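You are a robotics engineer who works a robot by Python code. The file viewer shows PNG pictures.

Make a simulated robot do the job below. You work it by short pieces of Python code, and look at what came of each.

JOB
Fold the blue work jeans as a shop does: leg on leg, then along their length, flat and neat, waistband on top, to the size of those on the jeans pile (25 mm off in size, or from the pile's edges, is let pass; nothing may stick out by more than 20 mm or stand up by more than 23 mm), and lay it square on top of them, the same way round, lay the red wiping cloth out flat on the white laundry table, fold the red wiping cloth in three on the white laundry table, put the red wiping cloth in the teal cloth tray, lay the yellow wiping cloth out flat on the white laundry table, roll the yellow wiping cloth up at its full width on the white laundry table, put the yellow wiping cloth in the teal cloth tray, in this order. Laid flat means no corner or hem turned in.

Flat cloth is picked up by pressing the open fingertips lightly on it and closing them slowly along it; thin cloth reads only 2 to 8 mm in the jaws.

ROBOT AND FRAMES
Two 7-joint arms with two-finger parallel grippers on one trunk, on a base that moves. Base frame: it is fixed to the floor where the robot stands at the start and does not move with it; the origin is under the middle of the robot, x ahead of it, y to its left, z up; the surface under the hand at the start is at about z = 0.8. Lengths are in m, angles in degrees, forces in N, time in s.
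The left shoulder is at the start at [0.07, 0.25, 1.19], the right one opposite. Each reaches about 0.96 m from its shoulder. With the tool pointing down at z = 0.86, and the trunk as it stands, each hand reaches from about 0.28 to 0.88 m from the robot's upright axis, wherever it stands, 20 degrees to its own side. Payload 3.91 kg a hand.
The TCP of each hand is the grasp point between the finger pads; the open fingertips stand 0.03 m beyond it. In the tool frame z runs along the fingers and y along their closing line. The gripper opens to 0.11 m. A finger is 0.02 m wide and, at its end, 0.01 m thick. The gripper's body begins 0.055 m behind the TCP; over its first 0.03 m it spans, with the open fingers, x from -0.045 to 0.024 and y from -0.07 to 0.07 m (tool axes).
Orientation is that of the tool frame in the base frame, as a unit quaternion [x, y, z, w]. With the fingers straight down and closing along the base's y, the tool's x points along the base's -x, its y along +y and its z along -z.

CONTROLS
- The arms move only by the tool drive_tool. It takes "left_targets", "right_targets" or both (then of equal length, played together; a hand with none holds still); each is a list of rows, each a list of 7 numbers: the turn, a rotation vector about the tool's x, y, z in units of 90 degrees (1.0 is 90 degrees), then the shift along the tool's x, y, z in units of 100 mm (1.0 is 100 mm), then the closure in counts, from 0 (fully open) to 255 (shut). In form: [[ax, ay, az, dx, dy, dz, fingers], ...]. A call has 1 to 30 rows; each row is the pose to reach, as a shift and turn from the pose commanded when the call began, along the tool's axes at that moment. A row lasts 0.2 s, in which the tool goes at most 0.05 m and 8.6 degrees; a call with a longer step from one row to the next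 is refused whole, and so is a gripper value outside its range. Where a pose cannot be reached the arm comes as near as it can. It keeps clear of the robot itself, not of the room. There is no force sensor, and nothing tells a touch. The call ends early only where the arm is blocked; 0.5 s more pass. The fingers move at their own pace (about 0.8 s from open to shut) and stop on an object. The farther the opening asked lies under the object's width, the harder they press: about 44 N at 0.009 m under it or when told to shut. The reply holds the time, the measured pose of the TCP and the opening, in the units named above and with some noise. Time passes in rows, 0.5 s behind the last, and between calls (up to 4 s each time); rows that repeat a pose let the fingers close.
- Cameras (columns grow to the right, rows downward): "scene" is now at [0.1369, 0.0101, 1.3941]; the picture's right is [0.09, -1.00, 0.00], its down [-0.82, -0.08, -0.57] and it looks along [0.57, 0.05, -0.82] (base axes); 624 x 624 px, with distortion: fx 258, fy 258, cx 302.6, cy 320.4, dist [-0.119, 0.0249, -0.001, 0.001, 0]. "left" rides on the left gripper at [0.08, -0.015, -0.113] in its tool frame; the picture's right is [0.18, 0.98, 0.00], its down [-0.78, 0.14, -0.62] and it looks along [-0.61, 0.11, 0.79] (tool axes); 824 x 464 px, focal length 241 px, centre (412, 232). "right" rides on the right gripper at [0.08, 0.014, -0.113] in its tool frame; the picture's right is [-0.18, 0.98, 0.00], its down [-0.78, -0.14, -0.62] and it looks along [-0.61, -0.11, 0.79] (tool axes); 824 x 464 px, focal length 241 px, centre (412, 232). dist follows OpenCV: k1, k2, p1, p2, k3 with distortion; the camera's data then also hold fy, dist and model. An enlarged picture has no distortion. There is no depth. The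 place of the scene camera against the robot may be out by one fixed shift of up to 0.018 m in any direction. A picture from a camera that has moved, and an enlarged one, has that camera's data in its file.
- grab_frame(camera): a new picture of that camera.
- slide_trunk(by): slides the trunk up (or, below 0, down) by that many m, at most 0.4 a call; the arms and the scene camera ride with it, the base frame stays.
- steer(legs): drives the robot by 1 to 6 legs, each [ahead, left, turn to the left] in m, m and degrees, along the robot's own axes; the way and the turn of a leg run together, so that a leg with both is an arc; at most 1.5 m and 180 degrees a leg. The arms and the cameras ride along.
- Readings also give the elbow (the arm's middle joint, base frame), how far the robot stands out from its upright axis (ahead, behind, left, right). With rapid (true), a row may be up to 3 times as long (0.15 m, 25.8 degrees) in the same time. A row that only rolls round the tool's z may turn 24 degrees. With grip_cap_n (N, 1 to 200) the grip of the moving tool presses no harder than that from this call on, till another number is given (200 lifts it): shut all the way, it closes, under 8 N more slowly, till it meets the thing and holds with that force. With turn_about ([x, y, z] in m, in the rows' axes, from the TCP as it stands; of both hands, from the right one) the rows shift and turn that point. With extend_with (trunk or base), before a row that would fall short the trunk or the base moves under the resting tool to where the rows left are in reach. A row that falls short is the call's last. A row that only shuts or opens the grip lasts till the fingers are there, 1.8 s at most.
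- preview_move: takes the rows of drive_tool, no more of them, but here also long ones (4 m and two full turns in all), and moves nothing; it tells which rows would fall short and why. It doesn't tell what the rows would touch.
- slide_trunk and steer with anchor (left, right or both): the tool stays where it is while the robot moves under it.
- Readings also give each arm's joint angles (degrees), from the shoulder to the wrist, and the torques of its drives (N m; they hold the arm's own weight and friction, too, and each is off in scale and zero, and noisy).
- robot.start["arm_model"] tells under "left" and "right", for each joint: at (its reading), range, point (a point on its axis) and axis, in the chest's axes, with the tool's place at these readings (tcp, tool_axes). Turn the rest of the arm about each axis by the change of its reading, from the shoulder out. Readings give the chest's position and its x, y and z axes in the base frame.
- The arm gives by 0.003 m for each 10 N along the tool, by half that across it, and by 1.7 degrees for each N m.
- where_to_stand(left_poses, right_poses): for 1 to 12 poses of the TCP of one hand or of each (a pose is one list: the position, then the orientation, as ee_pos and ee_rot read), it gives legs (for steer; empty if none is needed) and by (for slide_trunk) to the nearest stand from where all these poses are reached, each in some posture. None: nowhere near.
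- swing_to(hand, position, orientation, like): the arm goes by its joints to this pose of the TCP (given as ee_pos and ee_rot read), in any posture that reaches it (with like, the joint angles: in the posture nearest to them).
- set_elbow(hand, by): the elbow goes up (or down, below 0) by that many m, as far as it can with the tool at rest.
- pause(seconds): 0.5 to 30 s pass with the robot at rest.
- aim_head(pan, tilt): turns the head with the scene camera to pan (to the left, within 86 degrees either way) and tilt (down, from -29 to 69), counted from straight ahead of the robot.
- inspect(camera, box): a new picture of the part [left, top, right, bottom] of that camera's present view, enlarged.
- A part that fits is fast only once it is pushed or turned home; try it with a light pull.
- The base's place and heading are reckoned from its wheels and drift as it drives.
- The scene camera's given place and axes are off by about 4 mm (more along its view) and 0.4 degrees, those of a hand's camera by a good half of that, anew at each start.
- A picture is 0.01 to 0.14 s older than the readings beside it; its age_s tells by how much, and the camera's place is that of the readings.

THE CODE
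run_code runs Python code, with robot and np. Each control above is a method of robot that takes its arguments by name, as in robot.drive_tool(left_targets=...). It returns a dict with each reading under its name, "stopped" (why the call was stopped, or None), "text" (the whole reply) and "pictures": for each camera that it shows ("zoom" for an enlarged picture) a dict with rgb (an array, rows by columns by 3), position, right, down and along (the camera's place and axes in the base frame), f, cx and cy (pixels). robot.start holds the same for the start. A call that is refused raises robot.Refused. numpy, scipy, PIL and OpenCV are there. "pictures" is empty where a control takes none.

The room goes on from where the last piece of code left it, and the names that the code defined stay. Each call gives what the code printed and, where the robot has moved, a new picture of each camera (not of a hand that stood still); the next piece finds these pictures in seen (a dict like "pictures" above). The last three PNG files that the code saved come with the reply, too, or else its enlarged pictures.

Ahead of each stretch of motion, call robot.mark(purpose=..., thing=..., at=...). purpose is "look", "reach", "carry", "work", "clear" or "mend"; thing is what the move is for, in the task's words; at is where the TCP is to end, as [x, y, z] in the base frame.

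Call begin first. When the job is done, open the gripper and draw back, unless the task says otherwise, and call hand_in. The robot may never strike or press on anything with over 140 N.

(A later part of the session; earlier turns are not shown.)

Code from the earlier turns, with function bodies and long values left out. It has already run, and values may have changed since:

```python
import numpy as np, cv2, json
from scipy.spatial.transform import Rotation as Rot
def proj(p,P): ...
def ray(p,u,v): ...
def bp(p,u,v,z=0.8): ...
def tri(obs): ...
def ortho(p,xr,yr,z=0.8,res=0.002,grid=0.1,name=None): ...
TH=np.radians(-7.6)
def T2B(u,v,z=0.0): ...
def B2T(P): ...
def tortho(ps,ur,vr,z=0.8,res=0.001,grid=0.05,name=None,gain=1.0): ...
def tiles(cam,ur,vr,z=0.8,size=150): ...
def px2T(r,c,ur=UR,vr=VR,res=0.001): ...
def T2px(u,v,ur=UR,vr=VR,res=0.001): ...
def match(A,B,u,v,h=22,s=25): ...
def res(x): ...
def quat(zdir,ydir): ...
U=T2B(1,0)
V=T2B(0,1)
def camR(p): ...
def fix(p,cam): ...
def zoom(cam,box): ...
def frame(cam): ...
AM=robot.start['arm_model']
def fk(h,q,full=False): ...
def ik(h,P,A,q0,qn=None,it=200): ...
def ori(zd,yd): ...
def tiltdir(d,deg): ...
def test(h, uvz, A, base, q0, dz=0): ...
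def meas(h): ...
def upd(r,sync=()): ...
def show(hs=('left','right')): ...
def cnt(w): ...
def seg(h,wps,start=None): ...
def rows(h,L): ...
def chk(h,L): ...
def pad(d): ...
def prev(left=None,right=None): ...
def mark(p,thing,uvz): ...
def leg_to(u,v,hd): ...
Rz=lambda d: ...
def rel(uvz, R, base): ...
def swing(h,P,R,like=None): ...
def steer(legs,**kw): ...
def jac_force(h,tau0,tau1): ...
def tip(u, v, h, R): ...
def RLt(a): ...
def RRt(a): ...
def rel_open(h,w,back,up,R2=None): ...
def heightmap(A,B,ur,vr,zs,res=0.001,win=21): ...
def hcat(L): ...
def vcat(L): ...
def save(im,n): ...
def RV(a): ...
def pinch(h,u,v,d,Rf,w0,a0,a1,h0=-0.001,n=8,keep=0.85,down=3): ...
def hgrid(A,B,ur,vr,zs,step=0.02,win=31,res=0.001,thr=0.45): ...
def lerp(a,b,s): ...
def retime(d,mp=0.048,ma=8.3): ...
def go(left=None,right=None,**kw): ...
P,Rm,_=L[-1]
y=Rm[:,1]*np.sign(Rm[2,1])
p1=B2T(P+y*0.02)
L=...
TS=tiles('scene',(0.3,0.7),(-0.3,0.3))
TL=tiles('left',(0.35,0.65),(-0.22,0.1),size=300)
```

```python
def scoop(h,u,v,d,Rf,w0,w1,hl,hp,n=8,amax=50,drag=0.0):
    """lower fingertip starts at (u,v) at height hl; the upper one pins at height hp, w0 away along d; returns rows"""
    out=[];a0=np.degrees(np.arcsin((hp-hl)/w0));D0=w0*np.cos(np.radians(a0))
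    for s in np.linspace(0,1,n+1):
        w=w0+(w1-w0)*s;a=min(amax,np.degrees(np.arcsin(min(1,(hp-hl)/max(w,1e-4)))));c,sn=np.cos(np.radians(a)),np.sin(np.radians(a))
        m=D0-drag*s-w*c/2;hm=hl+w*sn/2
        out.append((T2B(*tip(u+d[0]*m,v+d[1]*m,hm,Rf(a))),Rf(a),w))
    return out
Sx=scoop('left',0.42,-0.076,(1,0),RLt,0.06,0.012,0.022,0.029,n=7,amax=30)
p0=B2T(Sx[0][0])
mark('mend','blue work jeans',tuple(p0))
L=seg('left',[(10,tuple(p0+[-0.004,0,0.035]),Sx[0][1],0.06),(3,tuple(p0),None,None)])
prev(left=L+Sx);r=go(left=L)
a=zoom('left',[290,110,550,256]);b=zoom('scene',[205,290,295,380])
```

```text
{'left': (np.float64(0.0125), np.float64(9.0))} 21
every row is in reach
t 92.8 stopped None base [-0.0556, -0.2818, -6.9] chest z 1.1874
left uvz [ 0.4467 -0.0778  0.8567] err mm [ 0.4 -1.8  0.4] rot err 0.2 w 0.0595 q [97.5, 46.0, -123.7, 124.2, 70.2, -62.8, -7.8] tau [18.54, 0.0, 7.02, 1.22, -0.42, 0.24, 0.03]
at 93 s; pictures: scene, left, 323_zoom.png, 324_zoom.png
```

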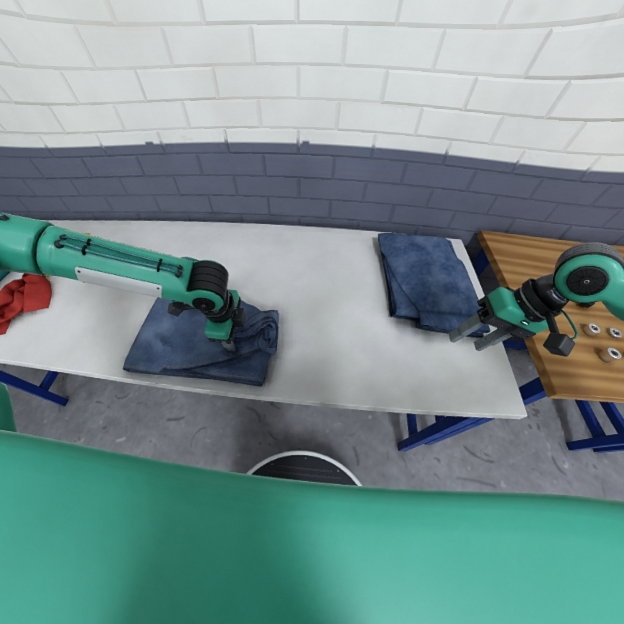

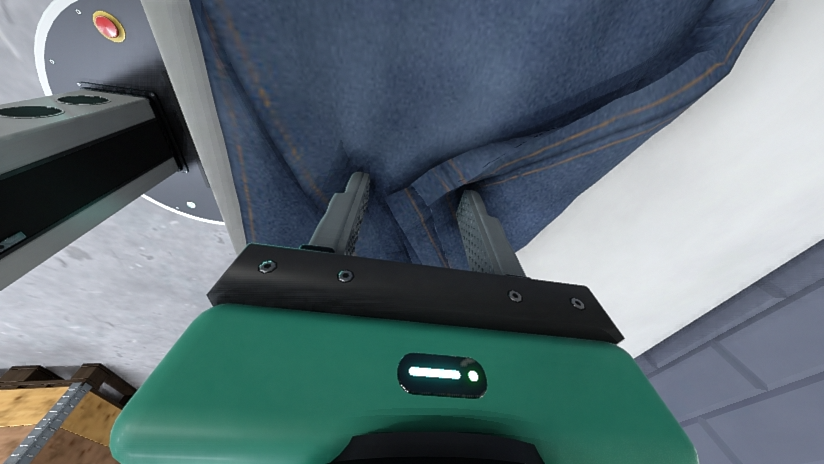

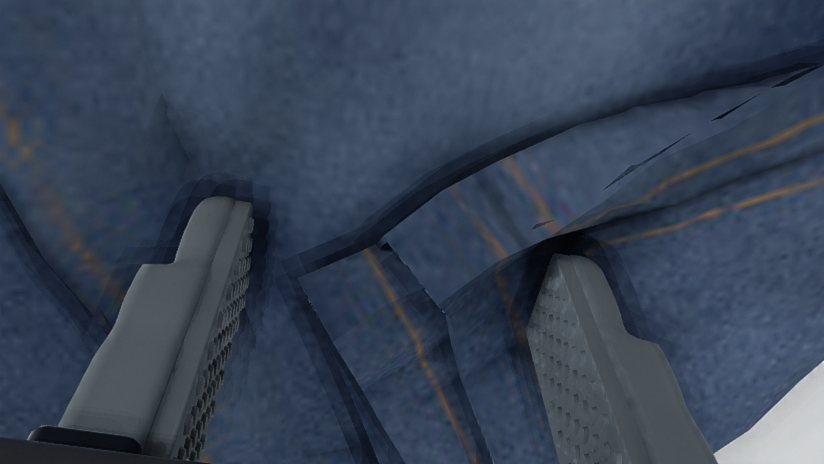

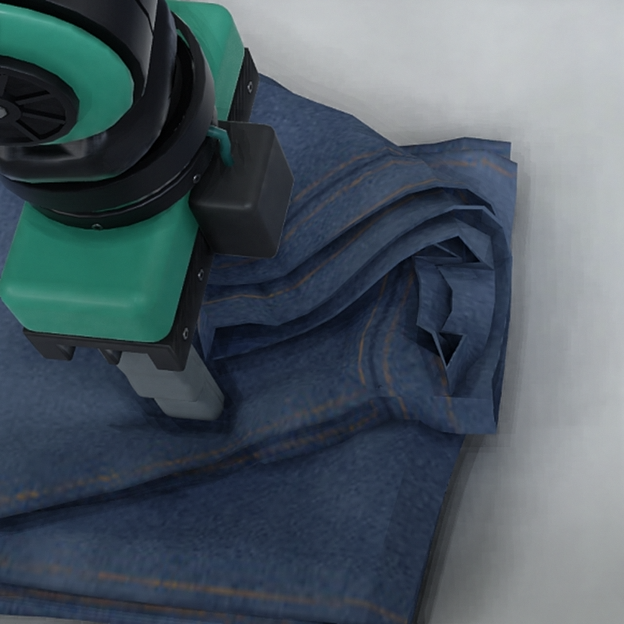

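```python
Sx=scoop('left',0.42,-0.076,(1,0),RLt,0.06,0.005,0.0245,0.030,n=7,amax=25,drag=0.006)[1:]
L=Sx+[Sx[-1]]
L+=seg('left',[(4,tip(0.50,-0.095,0.085,RLt(15)),RLt(15),None)],start=L[-1])
mark('mend','blue work jeans',(0.495,-0.095,0.915))
r=go(left=L)
a=zoom('left',[290,110,550,256]);b=zoom('scene',[195,260,305,380])
```

```text
t 96.6 stopped None base [-0.0556, -0.2818, -6.9] chest z 1.1851
left uvz [ 0.4922 -0.096   0.9137] err mm [-0.  -1.  -1.3] rot err 0.4 w 0.006 q [103.2, 43.7, -120.6, 123.5, 69.7, -64.9, -5.7] tau [19.89, -1.66, 8.3, 0.21, -0.53, 0.23, 0.04]
at 97 s; pictures: scene, left, 327_zoom.png, 328_zoom.png
```

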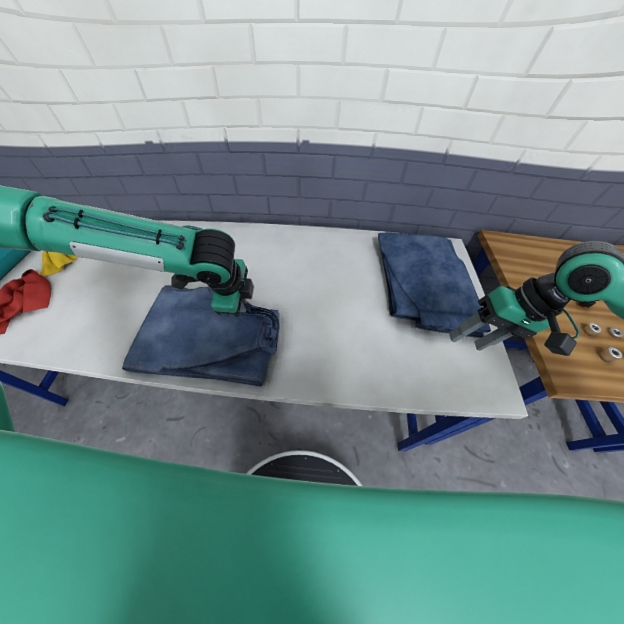

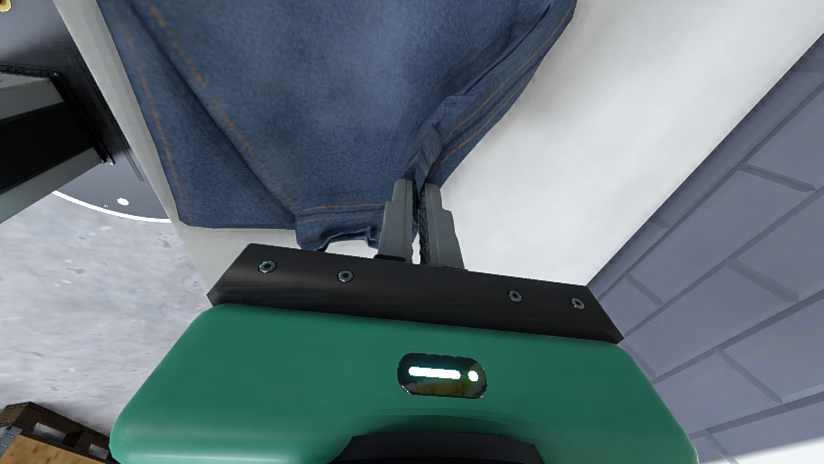

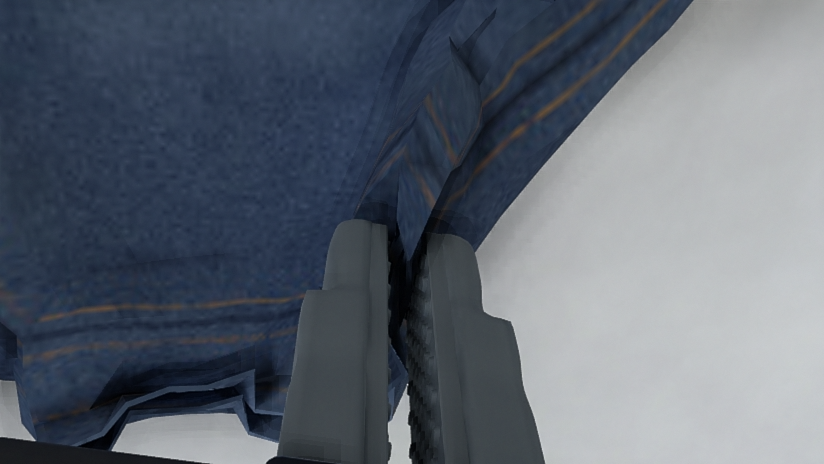

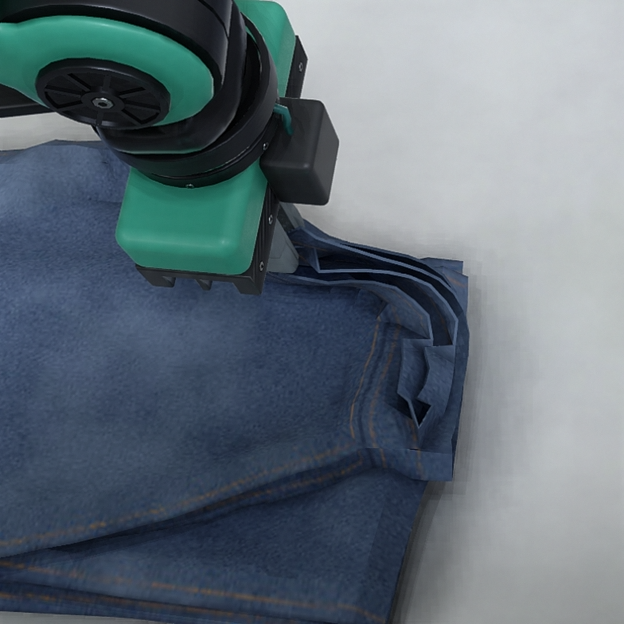

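```python
L=seg('left',[(4,tip(0.55,-0.128,0.082,RLt(-12)),RLt(-12),None),(4,tip(0.59,-0.15,0.04,RLt(-38)),RLt(-38),None)])
r=prev(left=L)
mark('mend','blue work jeans',(0.61,-0.15,0.865))
if 'every row' in r['text']: r=go(left=L)
a=zoom('left',[230,100,550,280]);b=zoom('scene',[195,260,305,380])
```

```text
{'left': (np.float64(0.0214), np.float64(6.8))} 8
every row is in reach
t 99.1 stopped None base [-0.0557, -0.2818, -6.9] chest z 1.1859
left uvz [ 0.6098 -0.1514  0.8633] err mm [ 1.3 -1.4 -1.3] rot err 0.4 w 0.0061 q [86.0, 14.6, -113.0, 55.5, 123.4, -98.6, -53.7] tau [30.58, 0.82, 7.44, -1.01, 0.25, -0.11, 0.08]
at 99 s; pictures: scene, left, 332_zoom.png, 333_zoom.png
```

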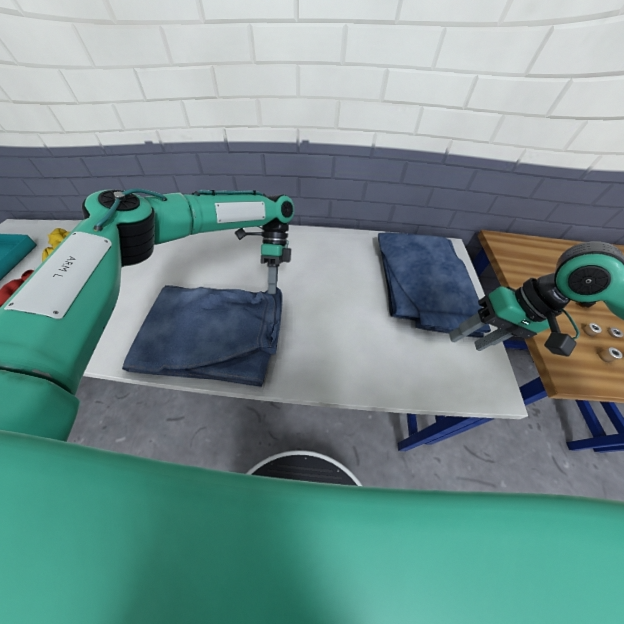

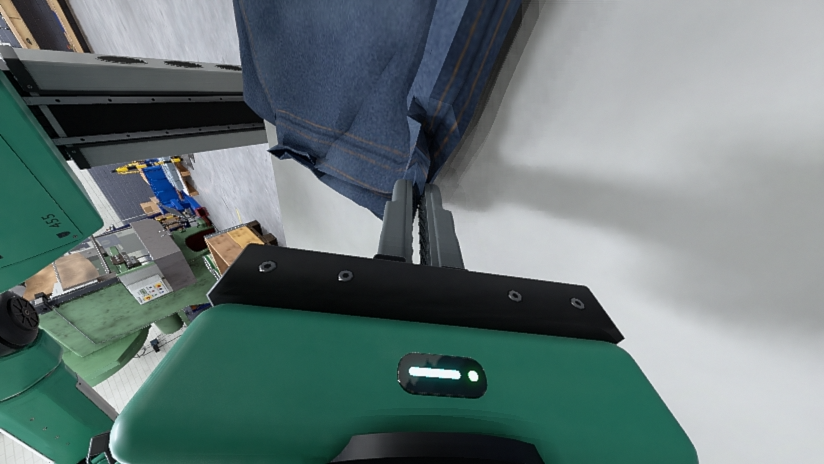

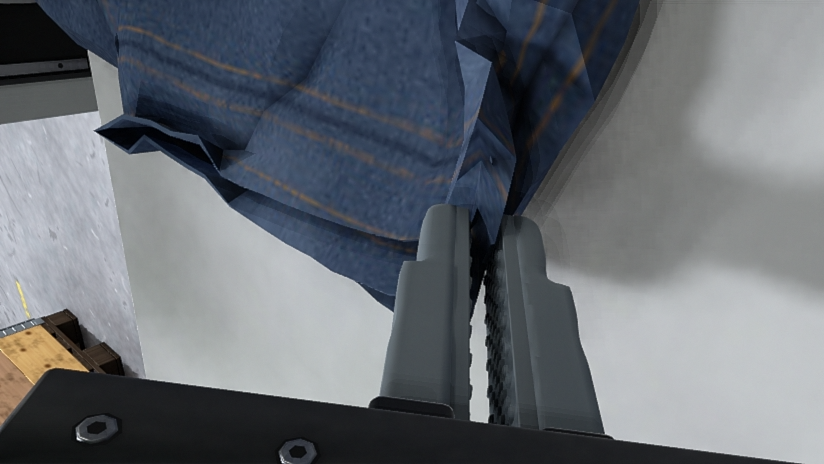

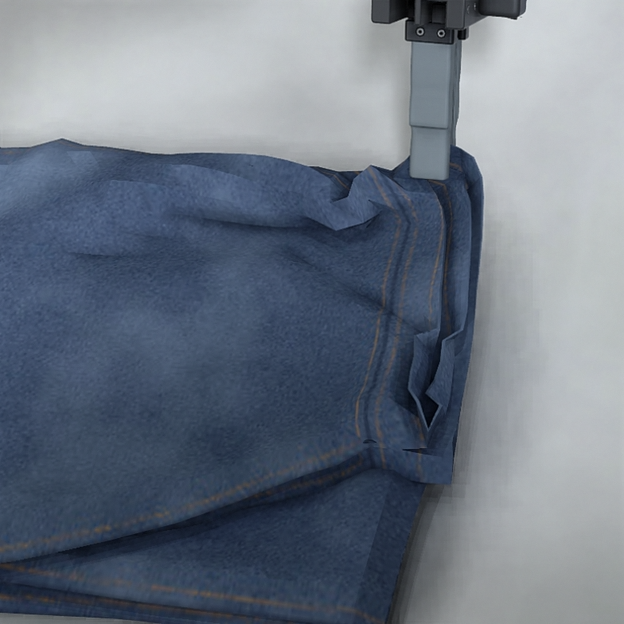

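```python
L=seg('left',[(2,tip(0.597,-0.152,0.022,RLt(-40)),RLt(-40),None)])
P,Rm,_=L[-1];y=Rm[:,1]*np.sign(Rm[2,1]);p1=B2T(P+y*0.008)
L+=seg('left',[(2,tuple(p1),None,0.035),(2,tuple(p1+[0.025,0,0.012]),None,None),(3,tuple(p1+[0.02,0,0.08]),RLt(-20),None),(7,(0.45,-0.20,1.0),ori(tiltdir(V,10),U+V),0.06)],start=L[-1])
mark('clear','blue work jeans',(0.45,-0.20,1.0))
r=prev(left=L)
if 'every row' in r['text']: r=go(left=L)
TS=tiles('scene',(0.3,0.7),(-0.3,0.3));TL=tiles('left',(0.32,0.65),(-0.22,0.2),size=300)
save(hcat([tortho(TS,(0.28,0.68),(-0.25,0.25),z=0.828,res=0.0006),tortho(TL,(0.28,0.68),(-0.25,0.25),z=0.828,res=0.0006)]),'o1.png')
```

```text
{'left': (np.float64(0.0425), np.float64(7.3))} 16
every row is in reach
t 102.9 stopped None base [-0.0556, -0.2818, -6.9] chest z 1.1877
left uvz [ 0.4518 -0.2009  0.9987] err mm [ 1.8 -0.9 -1.3] rot err 0.6 w 0.06 q [117.5, 20.8, -120.2, 116.5, 104.9, -72.6, 39.6] tau [21.48, 1.27, 7.92, -2.39, -0.14, -0.17, 0.02]
at 103 s; pictures: scene, left, o1.png
```

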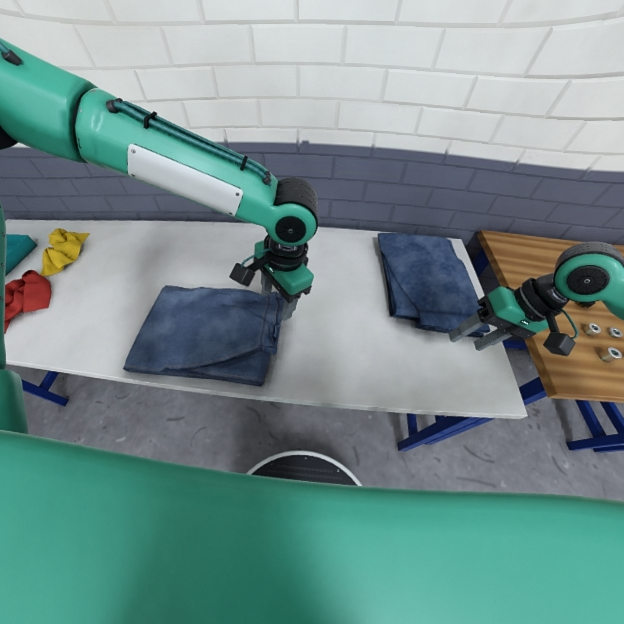

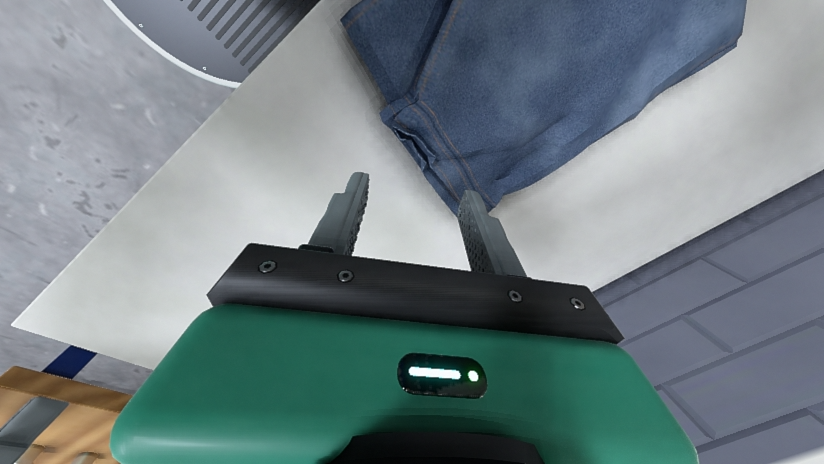

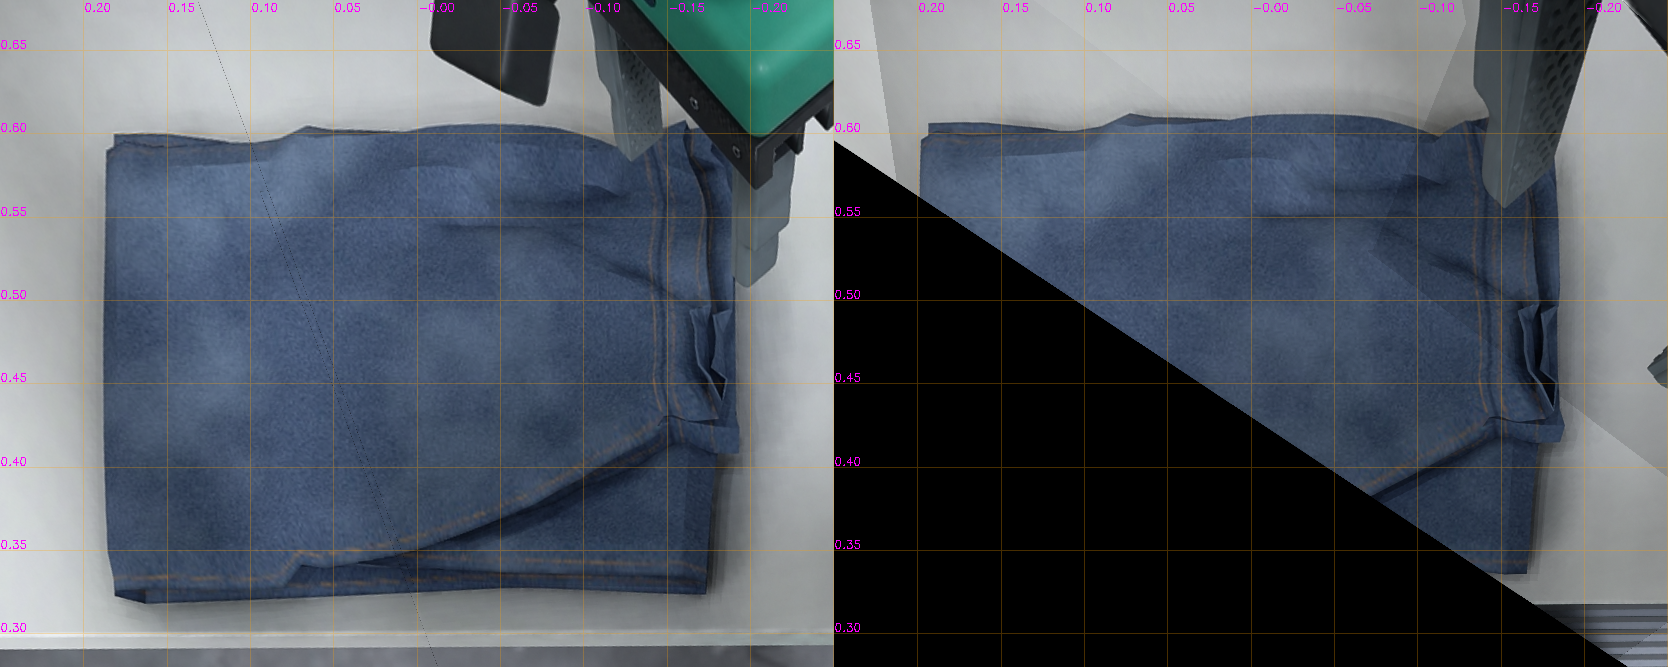

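```python
def barR(h,phi,a,splay=12):
    d=U*np.cos(np.radians(phi))+V*np.sin(np.radians(phi))
    R=ori(tiltdir(d,a),d if h=='left' else -d)     # camera outward on both hands
    return R@Rot.from_rotvec([0,-np.radians(splay),0]).as_matrix()
def bar(h,u,v,ht,phi,a,half=0.055,splay=12):
    l=np.array([-np.sin(np.radians(phi)),np.cos(np.radians(phi))])*(half if h=='left' else -half)
    R=barR(h,phi,a,splay);return tip(u+l[0],v+l[1],ht,R),R
print(B2T(barR('left',0,0)[:,2]),B2T(barR('right',0,0)[:,2]),B2T(barR('left',0,0)[:,0]))
def segd(a,b,c,d):
    s=np.linspace(0,1,12)[:,None];A=a+(b-a)*s;C=c+(d-c)*s
    return np.linalg.norm(A[:,None]-C[None],axis=2).min()
def solve(h,uvz,A,base,q0,dz):
    Rb=Rot.from_rotvec([0,0,TH+np.radians(base[2])]).as_matrix();c=T2B(base[0],base[1],1.188+dz)
    q,e,pts=ik(h,Rb.T@(T2B(*uvz)-c),Rb.T@A,q0,it=80);return q,e,B2T(pts@Rb.T+c)
def both(spec,base,dz,qs):
    out=[];P={}
    for h in('left','right'):
        q,e,pts=solve(h,*bar(h,*spec),base,qs[h],dz);qs[h]=q;P[h]=pts
        lo,hi=np.array(AM[h]['range']).T;out.append('%s e%.3f m%d'%(np.round(q).astype(int),e,np.minimum(q-lo,hi-q).min()))
    print(spec,*out,'fore %.2f'%segd(P['left'][3],P['left'][5],P['right'][3],P['right'][5]))
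for base,dz in(((0.0,-0.45,30),0.15),((0.02,-0.5,45),0.15),((0.0,-0.45,45),0.2),((-0.03,-0.4,20),0.2)):
    print(base,dz);qs={'left':np.array([60,45,-65,90,70,-80,-40.]),'right':np.array([60,45,-65,90,70,-80,-40.])}
    for spec in((0.48,-0.17,0.01,90,12),(0.48,-0.14,0.01,90,45),(0.48,-0.10,0.2,90,40),(0.5,-0.15,0.43,80,30),(0.55,-0.3,0.43,base[2],30)): both(spec,base,dz,qs)
for base,dz in(((0.0,-0.6,0),0.2),((0.04,-0.55,0),0.2)):
    print(base,dz);qs={'left':np.array([60,45,-65,90,70,-80,-40.]),'right':np.array([60,45,-65,90,70,-80,-40.])}
    for spec in((0.89,-0.62,0.42,0,30),(0.72,-0.62,0.28,0,45),(0.56,-0.62,0.06,0,50)): both(spec,base,dz,qs)
f=frame('scene');print(B2T(bp(f,399,450,0.0)),B2T(bp(f,398,445,0.04)),B2T(bp(f,568,447,0.0)),B2T(bp(f,552,399,0.8)),B2T(bp(f,480,231,0.8)))
```

```text
[-3.46944695e-18 -2.07911691e-01 -9.78147601e-01] [ 3.46944695e-18  2.07911691e-01 -9.78147601e-01] [ 0.          0.9781476  -0.20791169]
(0.0, -0.45, 30) 0.15
(0.48, -0.17, 0.01, 90, 12) [ 41  19 -78  96  27 -87  42] e0.000 m28 [  52   17  -76   68   71  -69 -105] e0.000 m40 fore 0.20
(0.48, -0.14, 0.01, 90, 45) [  33    9  -78   86   -8 -105   34] e0.000 m9 [  38   22  -61   73   79  -44 -131] e0.000 m41 fore 0.19
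(0.48, -0.1, 0.2, 90, 40) [  65   20  -91  109   32 -115   48] e0.002 m0 [  55   24  -65   87   76  -59 -104] e0.000 m46 fore 0.20
(0.5, -0.15, 0.43, 80, 30) [110  19 -99 113  79 -97  49] e0.000 m18 [ 82  31 -67  97  90 -78 -79] e0.000 m37 fore 0.20
(0.55, -0.3, 0.43, 30, 30) [101  14 -90 108  71 -80   4] e0.000 m35 [ 86  57 -72 126  74 -81 -24] e0.000 m17 fore 0.20
(0.02, -0.5, 45) 0.15
(0.48, -0.17, 0.01, 90, 12) [ 43  10 -80  87  28 -83  29] e0.000 m32 [ 48  31 -72  79  70 -66 -95] e0.000 m48 fore 0.20
(0.48, -0.14, 0.01, 90, 45) [ 32   2 -78  80 -13 -96  22] e0.000 m19 [  34   36  -62   82   76  -35 -116] e0.000 m56 fore 0.20
(0.48, -0.1, 0.2, 90, 40) [  42    6  -66  101   -1 -114    9] e0.000 m1 [ 51  38 -61  96  72 -55 -93] e0.000 m47 fore 0.20
(0.5, -0.15, 0.43, 80, 30) [104  10 -92 106  73 -96  36] e0.000 m19 [ 79  45 -64 106  87 -78 -70] e0.000 m37 fore 0.20
(0.55, -0.3, 0.43, 45, 30) [103   1 -90 102  71 -81  10] e0.000 m23 [ 78  72 -62 130  80 -79 -35] e0.000 m13 fore 0.20
(0.0, -0.45, 45) 0.2
(0.48, -0.17, 0.01, 90, 12) [ 37   2 -79  77  21 -80  28] e0.000 m25 [  43   34  -71   77   69  -62 -101] e0.000 m52 fore 0.20
(0.48, -0.14, 0.01, 90, 45) [ 26  -7 -75  67 -21 -90  24] e0.000 m16 [  26   36  -54   78   82  -35 -131] e0.000 m40 fore 0.20
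(0.48, -0.1, 0.2, 90, 40) [  29   -4  -60   94  -19 -108    2] e0.000 m6 [  43   42  -57   97   73  -52 -100] e0.000 m47 fore 0.20
(0.5, -0.15, 0.43, 80, 30) [  34  -23  -37  104  -33 -115  -37] e0.079 m0 [ 70  53 -60 111  86 -75 -74] e0.000 m33 fore 0.22
(0.55, -0.3, 0.43, 45, 30) [  76   -9  -75   98   46 -101    2] e0.000 m13 [ 60  82 -53 132  78 -69 -43] e0.000 m11 fore 0.20
(-0.03, -0.4, 20) 0.2
(0.48, -0.17, 0.01, 90, 12) [ 34  19 -74  90  22 -84  46] e0.000 m30 [  51    6  -75   51   70  -68 -121] e0.000 m28 fore 0.18
(0.48, -0.14, 0.01, 90, 45) [  28    8  -73   78  -11 -103   39] e0.000 m11 [  37   10  -56   54   83  -51 -152] e0.000 m19 fore 0.17
(0.48, -0.1, 0.2, 90, 40) [  18    3  -42  106  -31 -115    1] e0.004 m0 [  53   15  -65   75   79  -61 -120] e0.000 m37 fore 0.19
(0.5, -0.15, 0.43, 80, 30) [  30  -23  -20  116  -58 -115  -49] e0.094 m0 [ 77  23 -68  90  89 -77 -91] e0.000 m38 fore 0.21
(0.55, -0.3, 0.43, 20, 30) [  59    8  -52  109   37 -108  -25] e0.000 m7 [ 80  50 -74 122  66 -79 -22] e0.000 m21 fore 0.20
(0.0, -0.6, 0) 0.2
(0.89, -0.62, 0.42, 0, 30) [ 83   5 -64  41  60 -69 -60] e0.000 m27 [ 82   9 -64  44  61 -70 -61] e0.000 m31 fore 0.20
(0.72, -0.62, 0.28, 0, 45) [ 58  25 -70  95  27 -65 -26] e0.000 m48 [ 57  29 -68  97  28 -64 -29] e0.000 m47 fore 0.20
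(0.56, -0.62, 0.06, 0, 50) [ 23  25 -67  98 -14 -54 -16] e0.000 m46 [ 21  30 -65 100 -12 -52 -17] e0.000 m43 fore 0.20
(0.04, -0.55, 0) 0.2
(0.89, -0.62, 0.42, 0, 30) [ 82   5 -68  52  59 -71 -49] e0.000 m28 [ 80  20 -66  62  63 -72 -56] e0.000 m42 fore 0.20
(0.72, -0.62, 0.28, 0, 45) [ 59  21 -75  99  23 -71 -18] e0.000 m44 [ 54  38 -68 106  29 -64 -27] e0.000 m37 fore 0.20
(0.56, -0.62, 0.06, 0, 50) [ 22  21 -71  99 -19 -60 -13] e0.000 m43 [ 16  38 -64 107 -15 -50 -14] e0.000 m37 fore 0.20
[ 0.34511357 -0.74964737  0.        ] [ 0.36222255 -0.73290328  0.04      ] [ 0.40229699 -1.69431877  0.        ] [ 0.35880036 -0.89184654  0.8       ] [ 1.03632021 -0.90140526  0.8       ]
at 103 s; pictures: none, as the robot has not moved
```

```python
def trunk(by,**kw):
    r=robot.slide_trunk(by=by,**kw);upd(r,('left','right'));return r
mark('reach','blue work jeans',(0.425,-0.19,0.92))
trunk(0.15)
lg=leg_to(0.02,-0.5,45);print(lg)
steer([lg])
TS=tiles('scene',(0.3,0.7),(-0.3,0.3))
tortho(TS,(0.25,0.7),(-0.3,0.3),z=0.825,res=0.0006,name='o1.png');
```

```text
[-0.0491810069742241, -0.2166320221719871, 44.3]
t 108.3 stopped None base [-0.0465, -0.4939, 37.8] chest z 1.3368
left uvz [ 0.294  -0.1098  1.1495] err mm [0. 0. 0.] rot err 0.0 w 0.06 q [117.4, 21.0, -119.8, 116.5, 105.0, -72.9, 39.5] tau [21.88, 1.53, 7.62, -2.48, -0.12, -0.2, 0.05]
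right uvz [ 0.5329 -0.4171  1.1376] err mm [0. 0. 0.] rot err 0.0 w 0.0601 q [99.4, 79.3, -103.5, 129.5, 102.1, -70.4, 47.5] tau [11.38, -2.29, 8.13, -1.25, 0.0, 0.01, -0.05]
at 108 s; pictures: scene, right, left, o1.png
```

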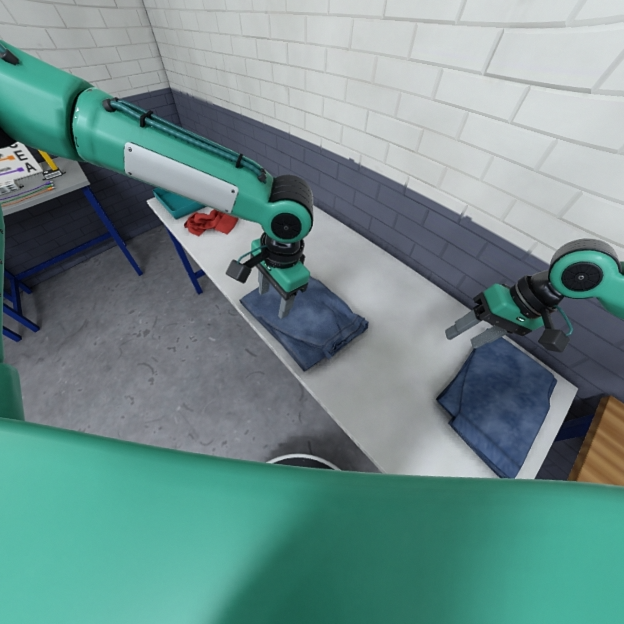

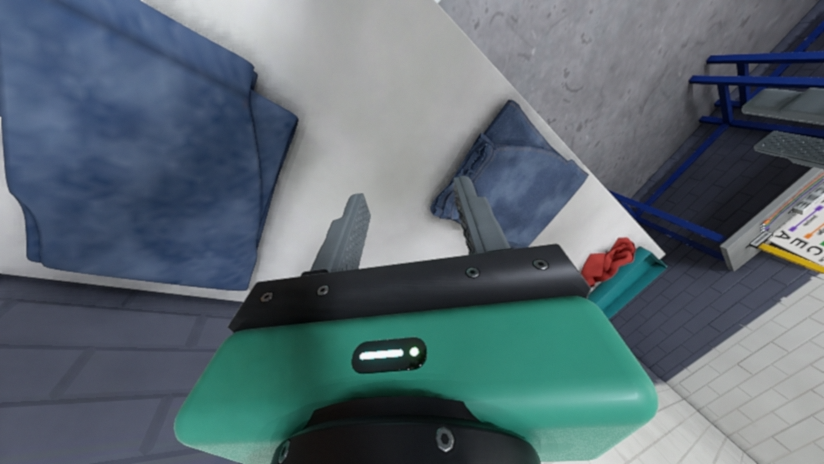

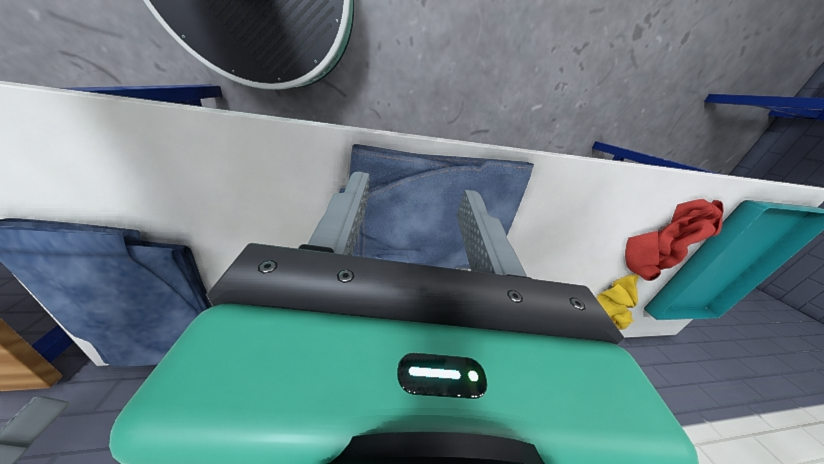

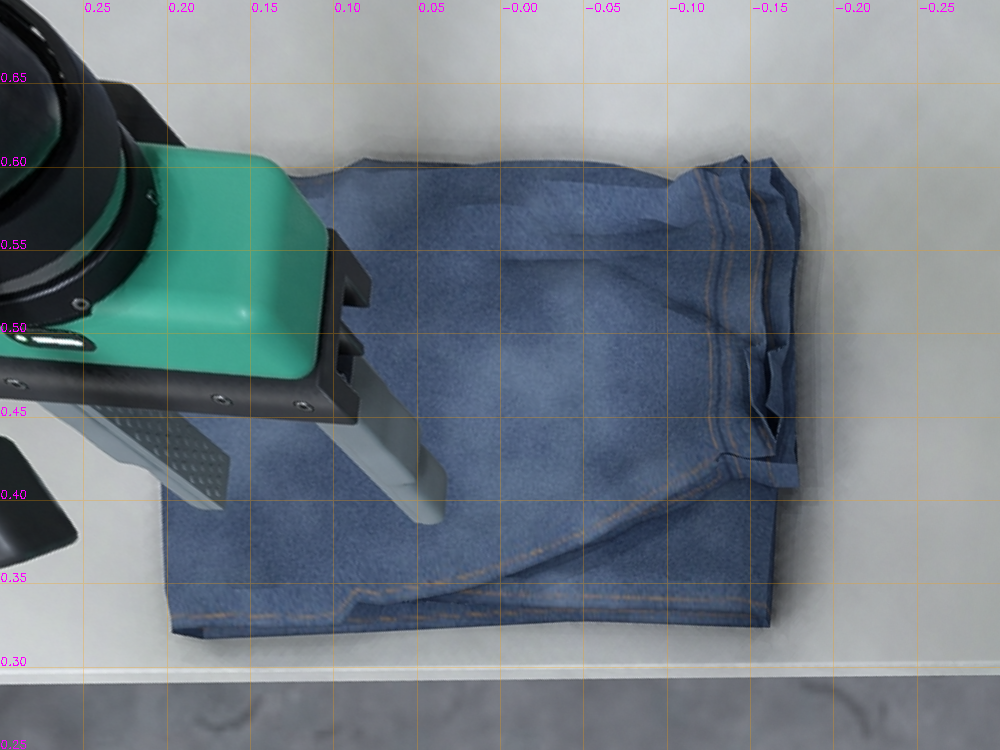

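```python
L=seg('left',[(10,bar('left',0.46,-0.20,0.16,90,15)[0],barR('left',90,15),0.065),(7,*bar('left',0.485,-0.19,0.065,90,20),0.065)])
R=seg('right',[(12,bar('right',0.52,-0.25,0.15,90,20)[0],Rz(-35)@barR('right',90,20),0.065),(5,*bar('right',0.485,-0.19,0.065,90,20),0.065)])
d=retime({'left':L,'right':R});r=prev(**d)
if 'every row' in r['text']: r=go(**d)
TL=tiles('left',(0.3,0.65),(-0.25,0.0),size=300);TR=tiles('right',(0.3,0.65),(-0.25,0.0),size=300)
save(hcat([tortho(TL,(0.3,0.65),(-0.25,0.0),z=0.82,res=0.0005),tortho(TR,(0.3,0.65),(-0.25,0.0),z=0.82,res=0.0005)]),'o1.png')
```

```text
{'left': (np.float64(0.0254), np.float64(1.9)), 'right': (np.float64(0.0236), np.float64(8.2))} 18
every row is in reach
t 112.9 stopped None base [-0.0465, -0.4939, 37.8] chest z 1.3387
left uvz [ 0.424  -0.2003  0.8938] err mm [ 0.3 -0.2  0.2] rot err 0.3 w 0.0652 q [84.7, -4.1, -127.0, 94.0, 57.5, -66.3, 67.6] tau [23.39, -0.03, 7.07, 1.04, -0.46, -0.25, 0.08]
right uvz [ 0.5468 -0.2     0.8917] err mm [ 0.5 -0.  -1.9] rot err 0.2 w 0.0651 q [77.7, 39.9, -113.8, 93.0, 88.6, -37.6, -86.2] tau [22.65, 2.18, 8.35, -0.01, -0.22, 0.08, -0.08]
at 113 s; pictures: scene, right, left, o1.png
```

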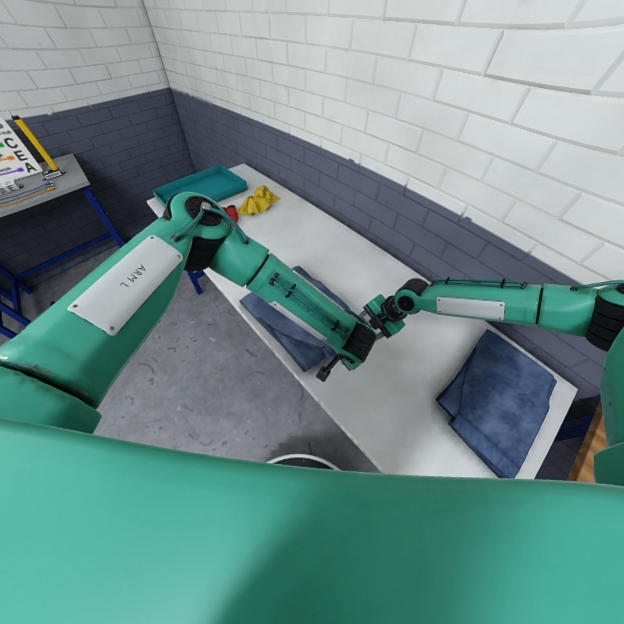

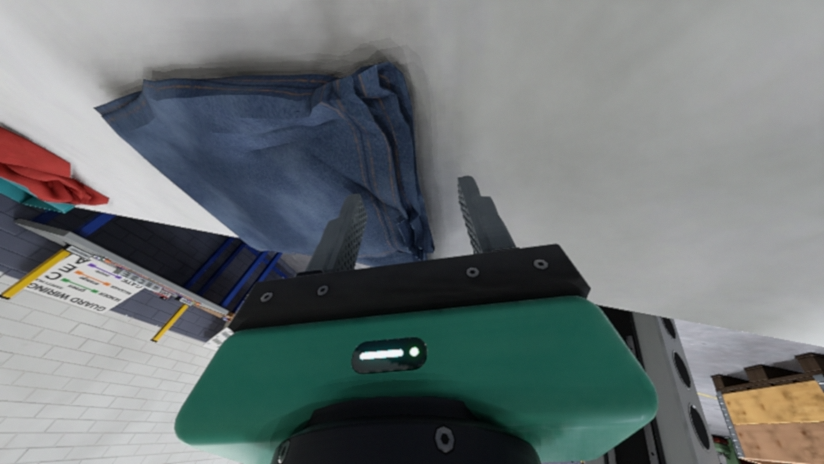

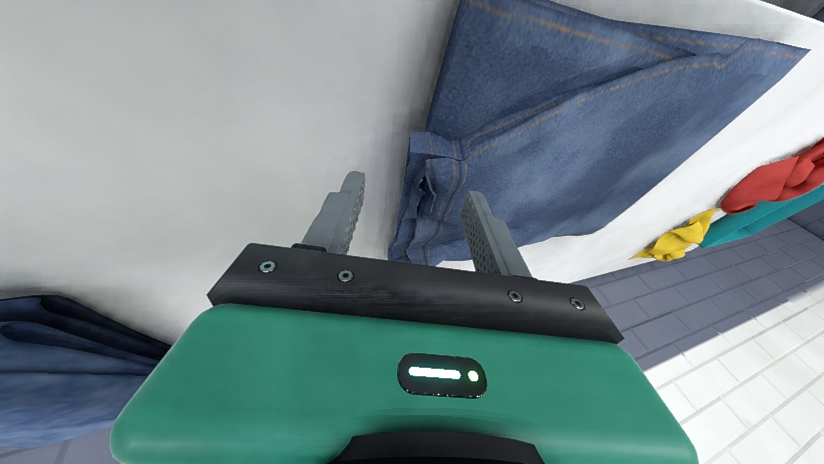

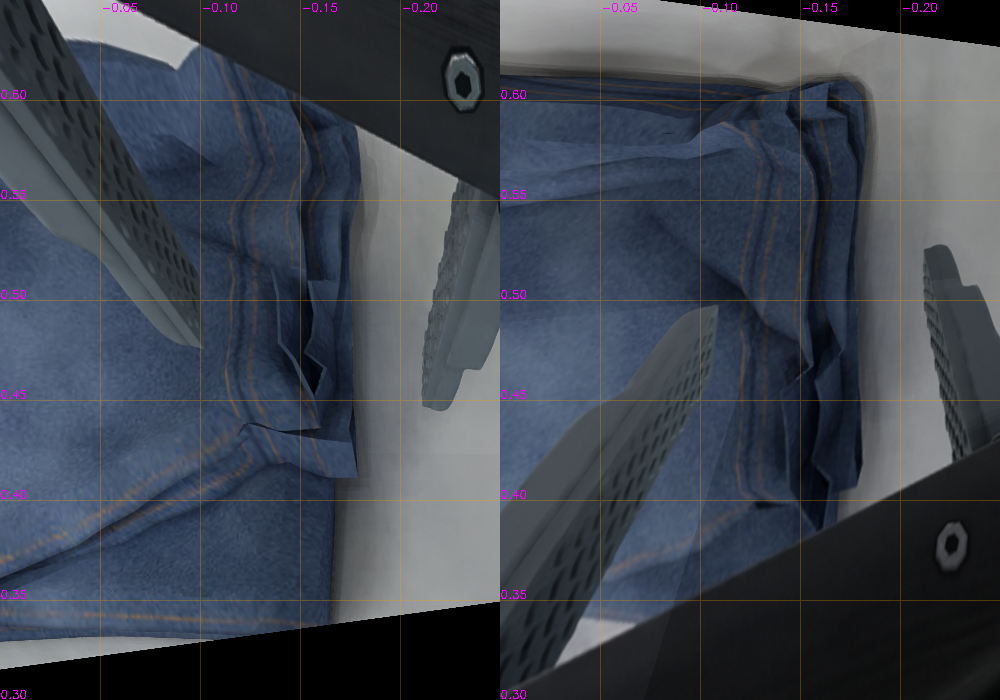

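```python
HALF=0.052
def sc_pose(h,w,a,vp=-0.116,uc=0.484,dh=0.0):
    hl=0.0015+0.007*np.sin(np.radians(a))+dh
    p,R=bar(h,uc,vp-w*np.cos(np.radians(a))/2,hl+w*np.sin(np.radians(a))/2,90,a,half=HALF);return p,R,w
sched=[(0.068,22.5),(0.06,23),(0.052,24.5),(0.045,26),(0.039,28.5),(0.033,31)]
d={}
for h in('left','right'):
    d[h]=seg(h,[(3,*sc_pose(h,0.076,22,dh=0.03)),(3,*sc_pose(h,0.076,22))]+[(1,*sc_pose(h,w,a)) for w,a in sched])
full={h:d[h]+seg(h,[(2,*sc_pose(h,0.024,38)),(2,*sc_pose(h,0.016,45))],start=d[h][-1]) for h in d}
r=prev(**full)
mark('work','blue work jeans',(0.432,-0.145,0.84))
if 'every row' in r['text']: r=go(**d)
a=zoom('left',[290,80,550,256]);b=zoom('right',[290,80,550,256])
```

```text
{'left': (np.float64(0.0187), np.float64(3.5)), 'right': (np.float64(0.0188), np.float64(3.5))} 16
every row is in reach
t 115.9 stopped None base [-0.0465, -0.4939, 37.8] chest z 1.3374
left uvz [ 0.4256 -0.1446  0.8411] err mm [-0.2  0.7  1.3] rot err 0.2 w 0.0338 q [74.8, -1.7, -126.2, 85.3, 44.9, -74.2, 62.2] tau [22.36, -0.21, 5.97, 1.56, -0.16, -0.58, 0.08]
right uvz [ 0.5434 -0.1443  0.8401] err mm [1.1 1.  0.3] rot err 0.3 w 0.0329 q [68.8, 34.0, -109.8, 82.0, 89.1, -25.4, -94.4] tau [24.01, 3.0, 8.05, 0.17, -0.25, 0.64, -0.17]
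at 116 s; pictures: scene, right, left, 374_zoom.png, 375_zoom.png
```

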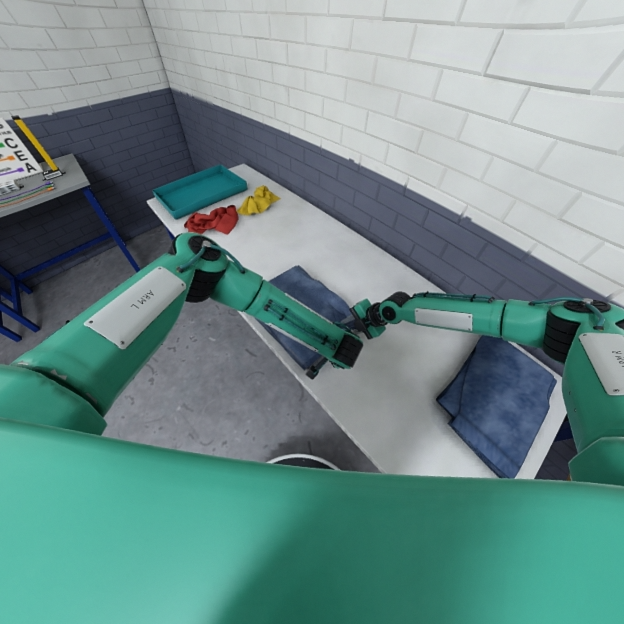

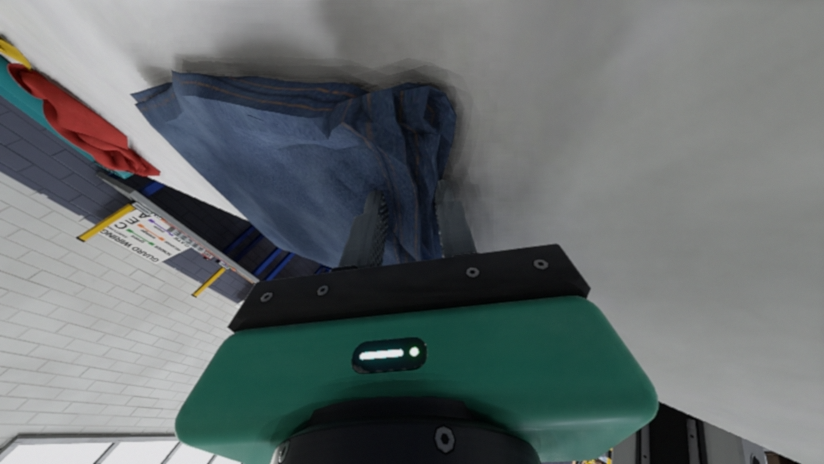

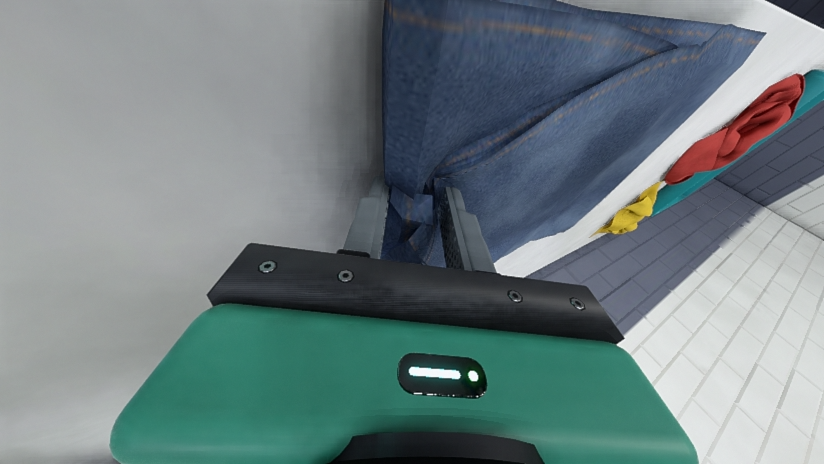

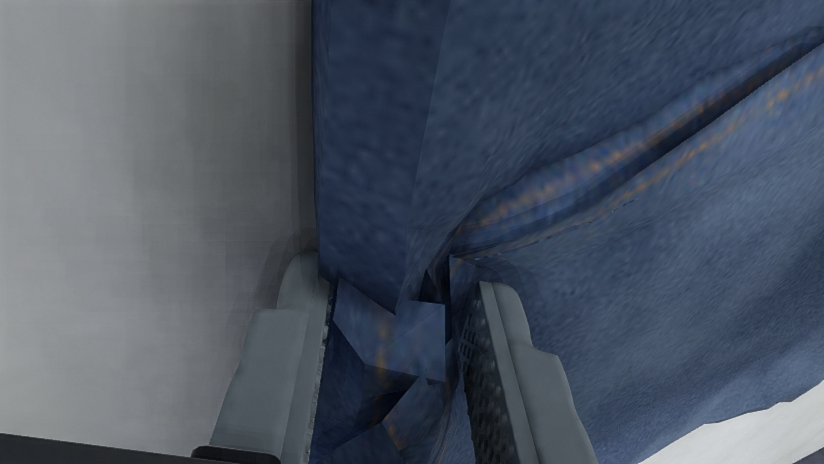

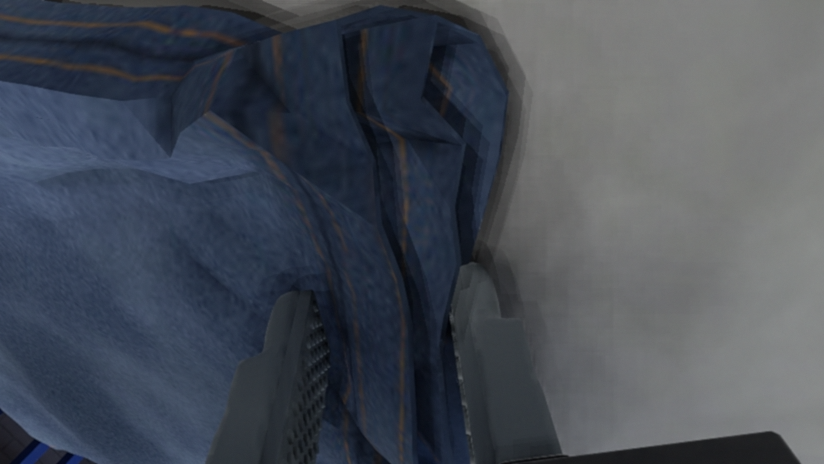

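```python
f=frame('left');print('hip corner',B2T(bp(f,766,33,0.825)),'was',B2T(bp(TL[0],809,50,0.825)))
for z in (0.81,0.82,0.83): print(z,B2T(bp(f,385,10,z)),B2T(bp(f,386,100,z)),B2T(bp(f,388,180,z)))
print(B2T(f['position']))
g=frame('scene');print(B2T(bp(g,298,266,0.825)),B2T(bp(g,304,371,0.81)))
a=zoom('scene',[230,250,400,420])
```

```text
hip corner [0.32011475 0.2247704  0.825     ] was [0.32119874 0.2134636  0.825     ]
0.81 [ 0.34176892 -0.15505721  0.81      ] [ 0.37260664 -0.15145449  0.81      ] [ 0.42047719 -0.14510249  0.81      ]
0.82 [ 0.34013766 -0.15981415  0.82      ] [ 0.3680251 -0.1565561  0.82     ] [ 0.41131582 -0.1508118   0.82      ]
0.83 [ 0.33850641 -0.16457108  0.83      ] [ 0.36344357 -0.16165771  0.83      ] [ 0.40215445 -0.15652112  0.83      ]
[ 0.32471832 -0.20477889  0.9145246 ]
[0.59243219 0.19754025 0.825     ] [ 0.3302202  -0.15357728  0.81      ]
at 116 s; pictures: 379_zoom.png
```

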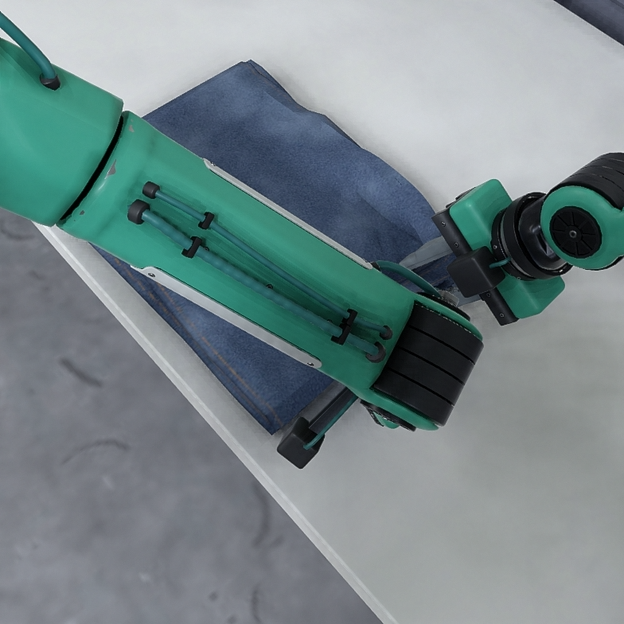

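```python
d={}
for h in('left','right'):
    d[h]=seg(h,[(2,*sc_pose(h,0.031,20,vp=-0.114)),(2,*sc_pose(h,0.022,27,vp=-0.113)),(2,*sc_pose(h,0.014,38,vp=-0.112))])
    P,Rm,w=d[h][-1];d[h]+=[(P,Rm,0.006),(P,Rm,0.0),(P,Rm,0.0)]
r=go(**d)
a=zoom('left',[290,80,550,256]);b=zoom('right',[290,80,550,256])
```

```text
t 118.5 stopped None base [-0.0465, -0.4938, 37.8] chest z 1.3366
left uvz [ 0.4267 -0.1363  0.8387] err mm [ 0.9 -0.7  4.5] rot err 1.0 w 0.0141 q [72.5, -2.8, -126.3, 83.3, 39.6, -80.6, 61.9] tau [15.71, -0.54, 3.33, 1.71, 0.79, 0.66, -0.01]
right uvz [ 0.5424 -0.1337  0.8367] err mm [0.1 1.8 2.5] rot err 0.3 w 0.0119 q [65.8, 34.5, -107.6, 81.1, 90.7, -18.5, -99.7] tau [21.22, 3.89, 6.15, -0.58, -0.37, -0.13, -0.23]
at 119 s; pictures: scene, right, left, 381_zoom.png, 382_zoom.png
```

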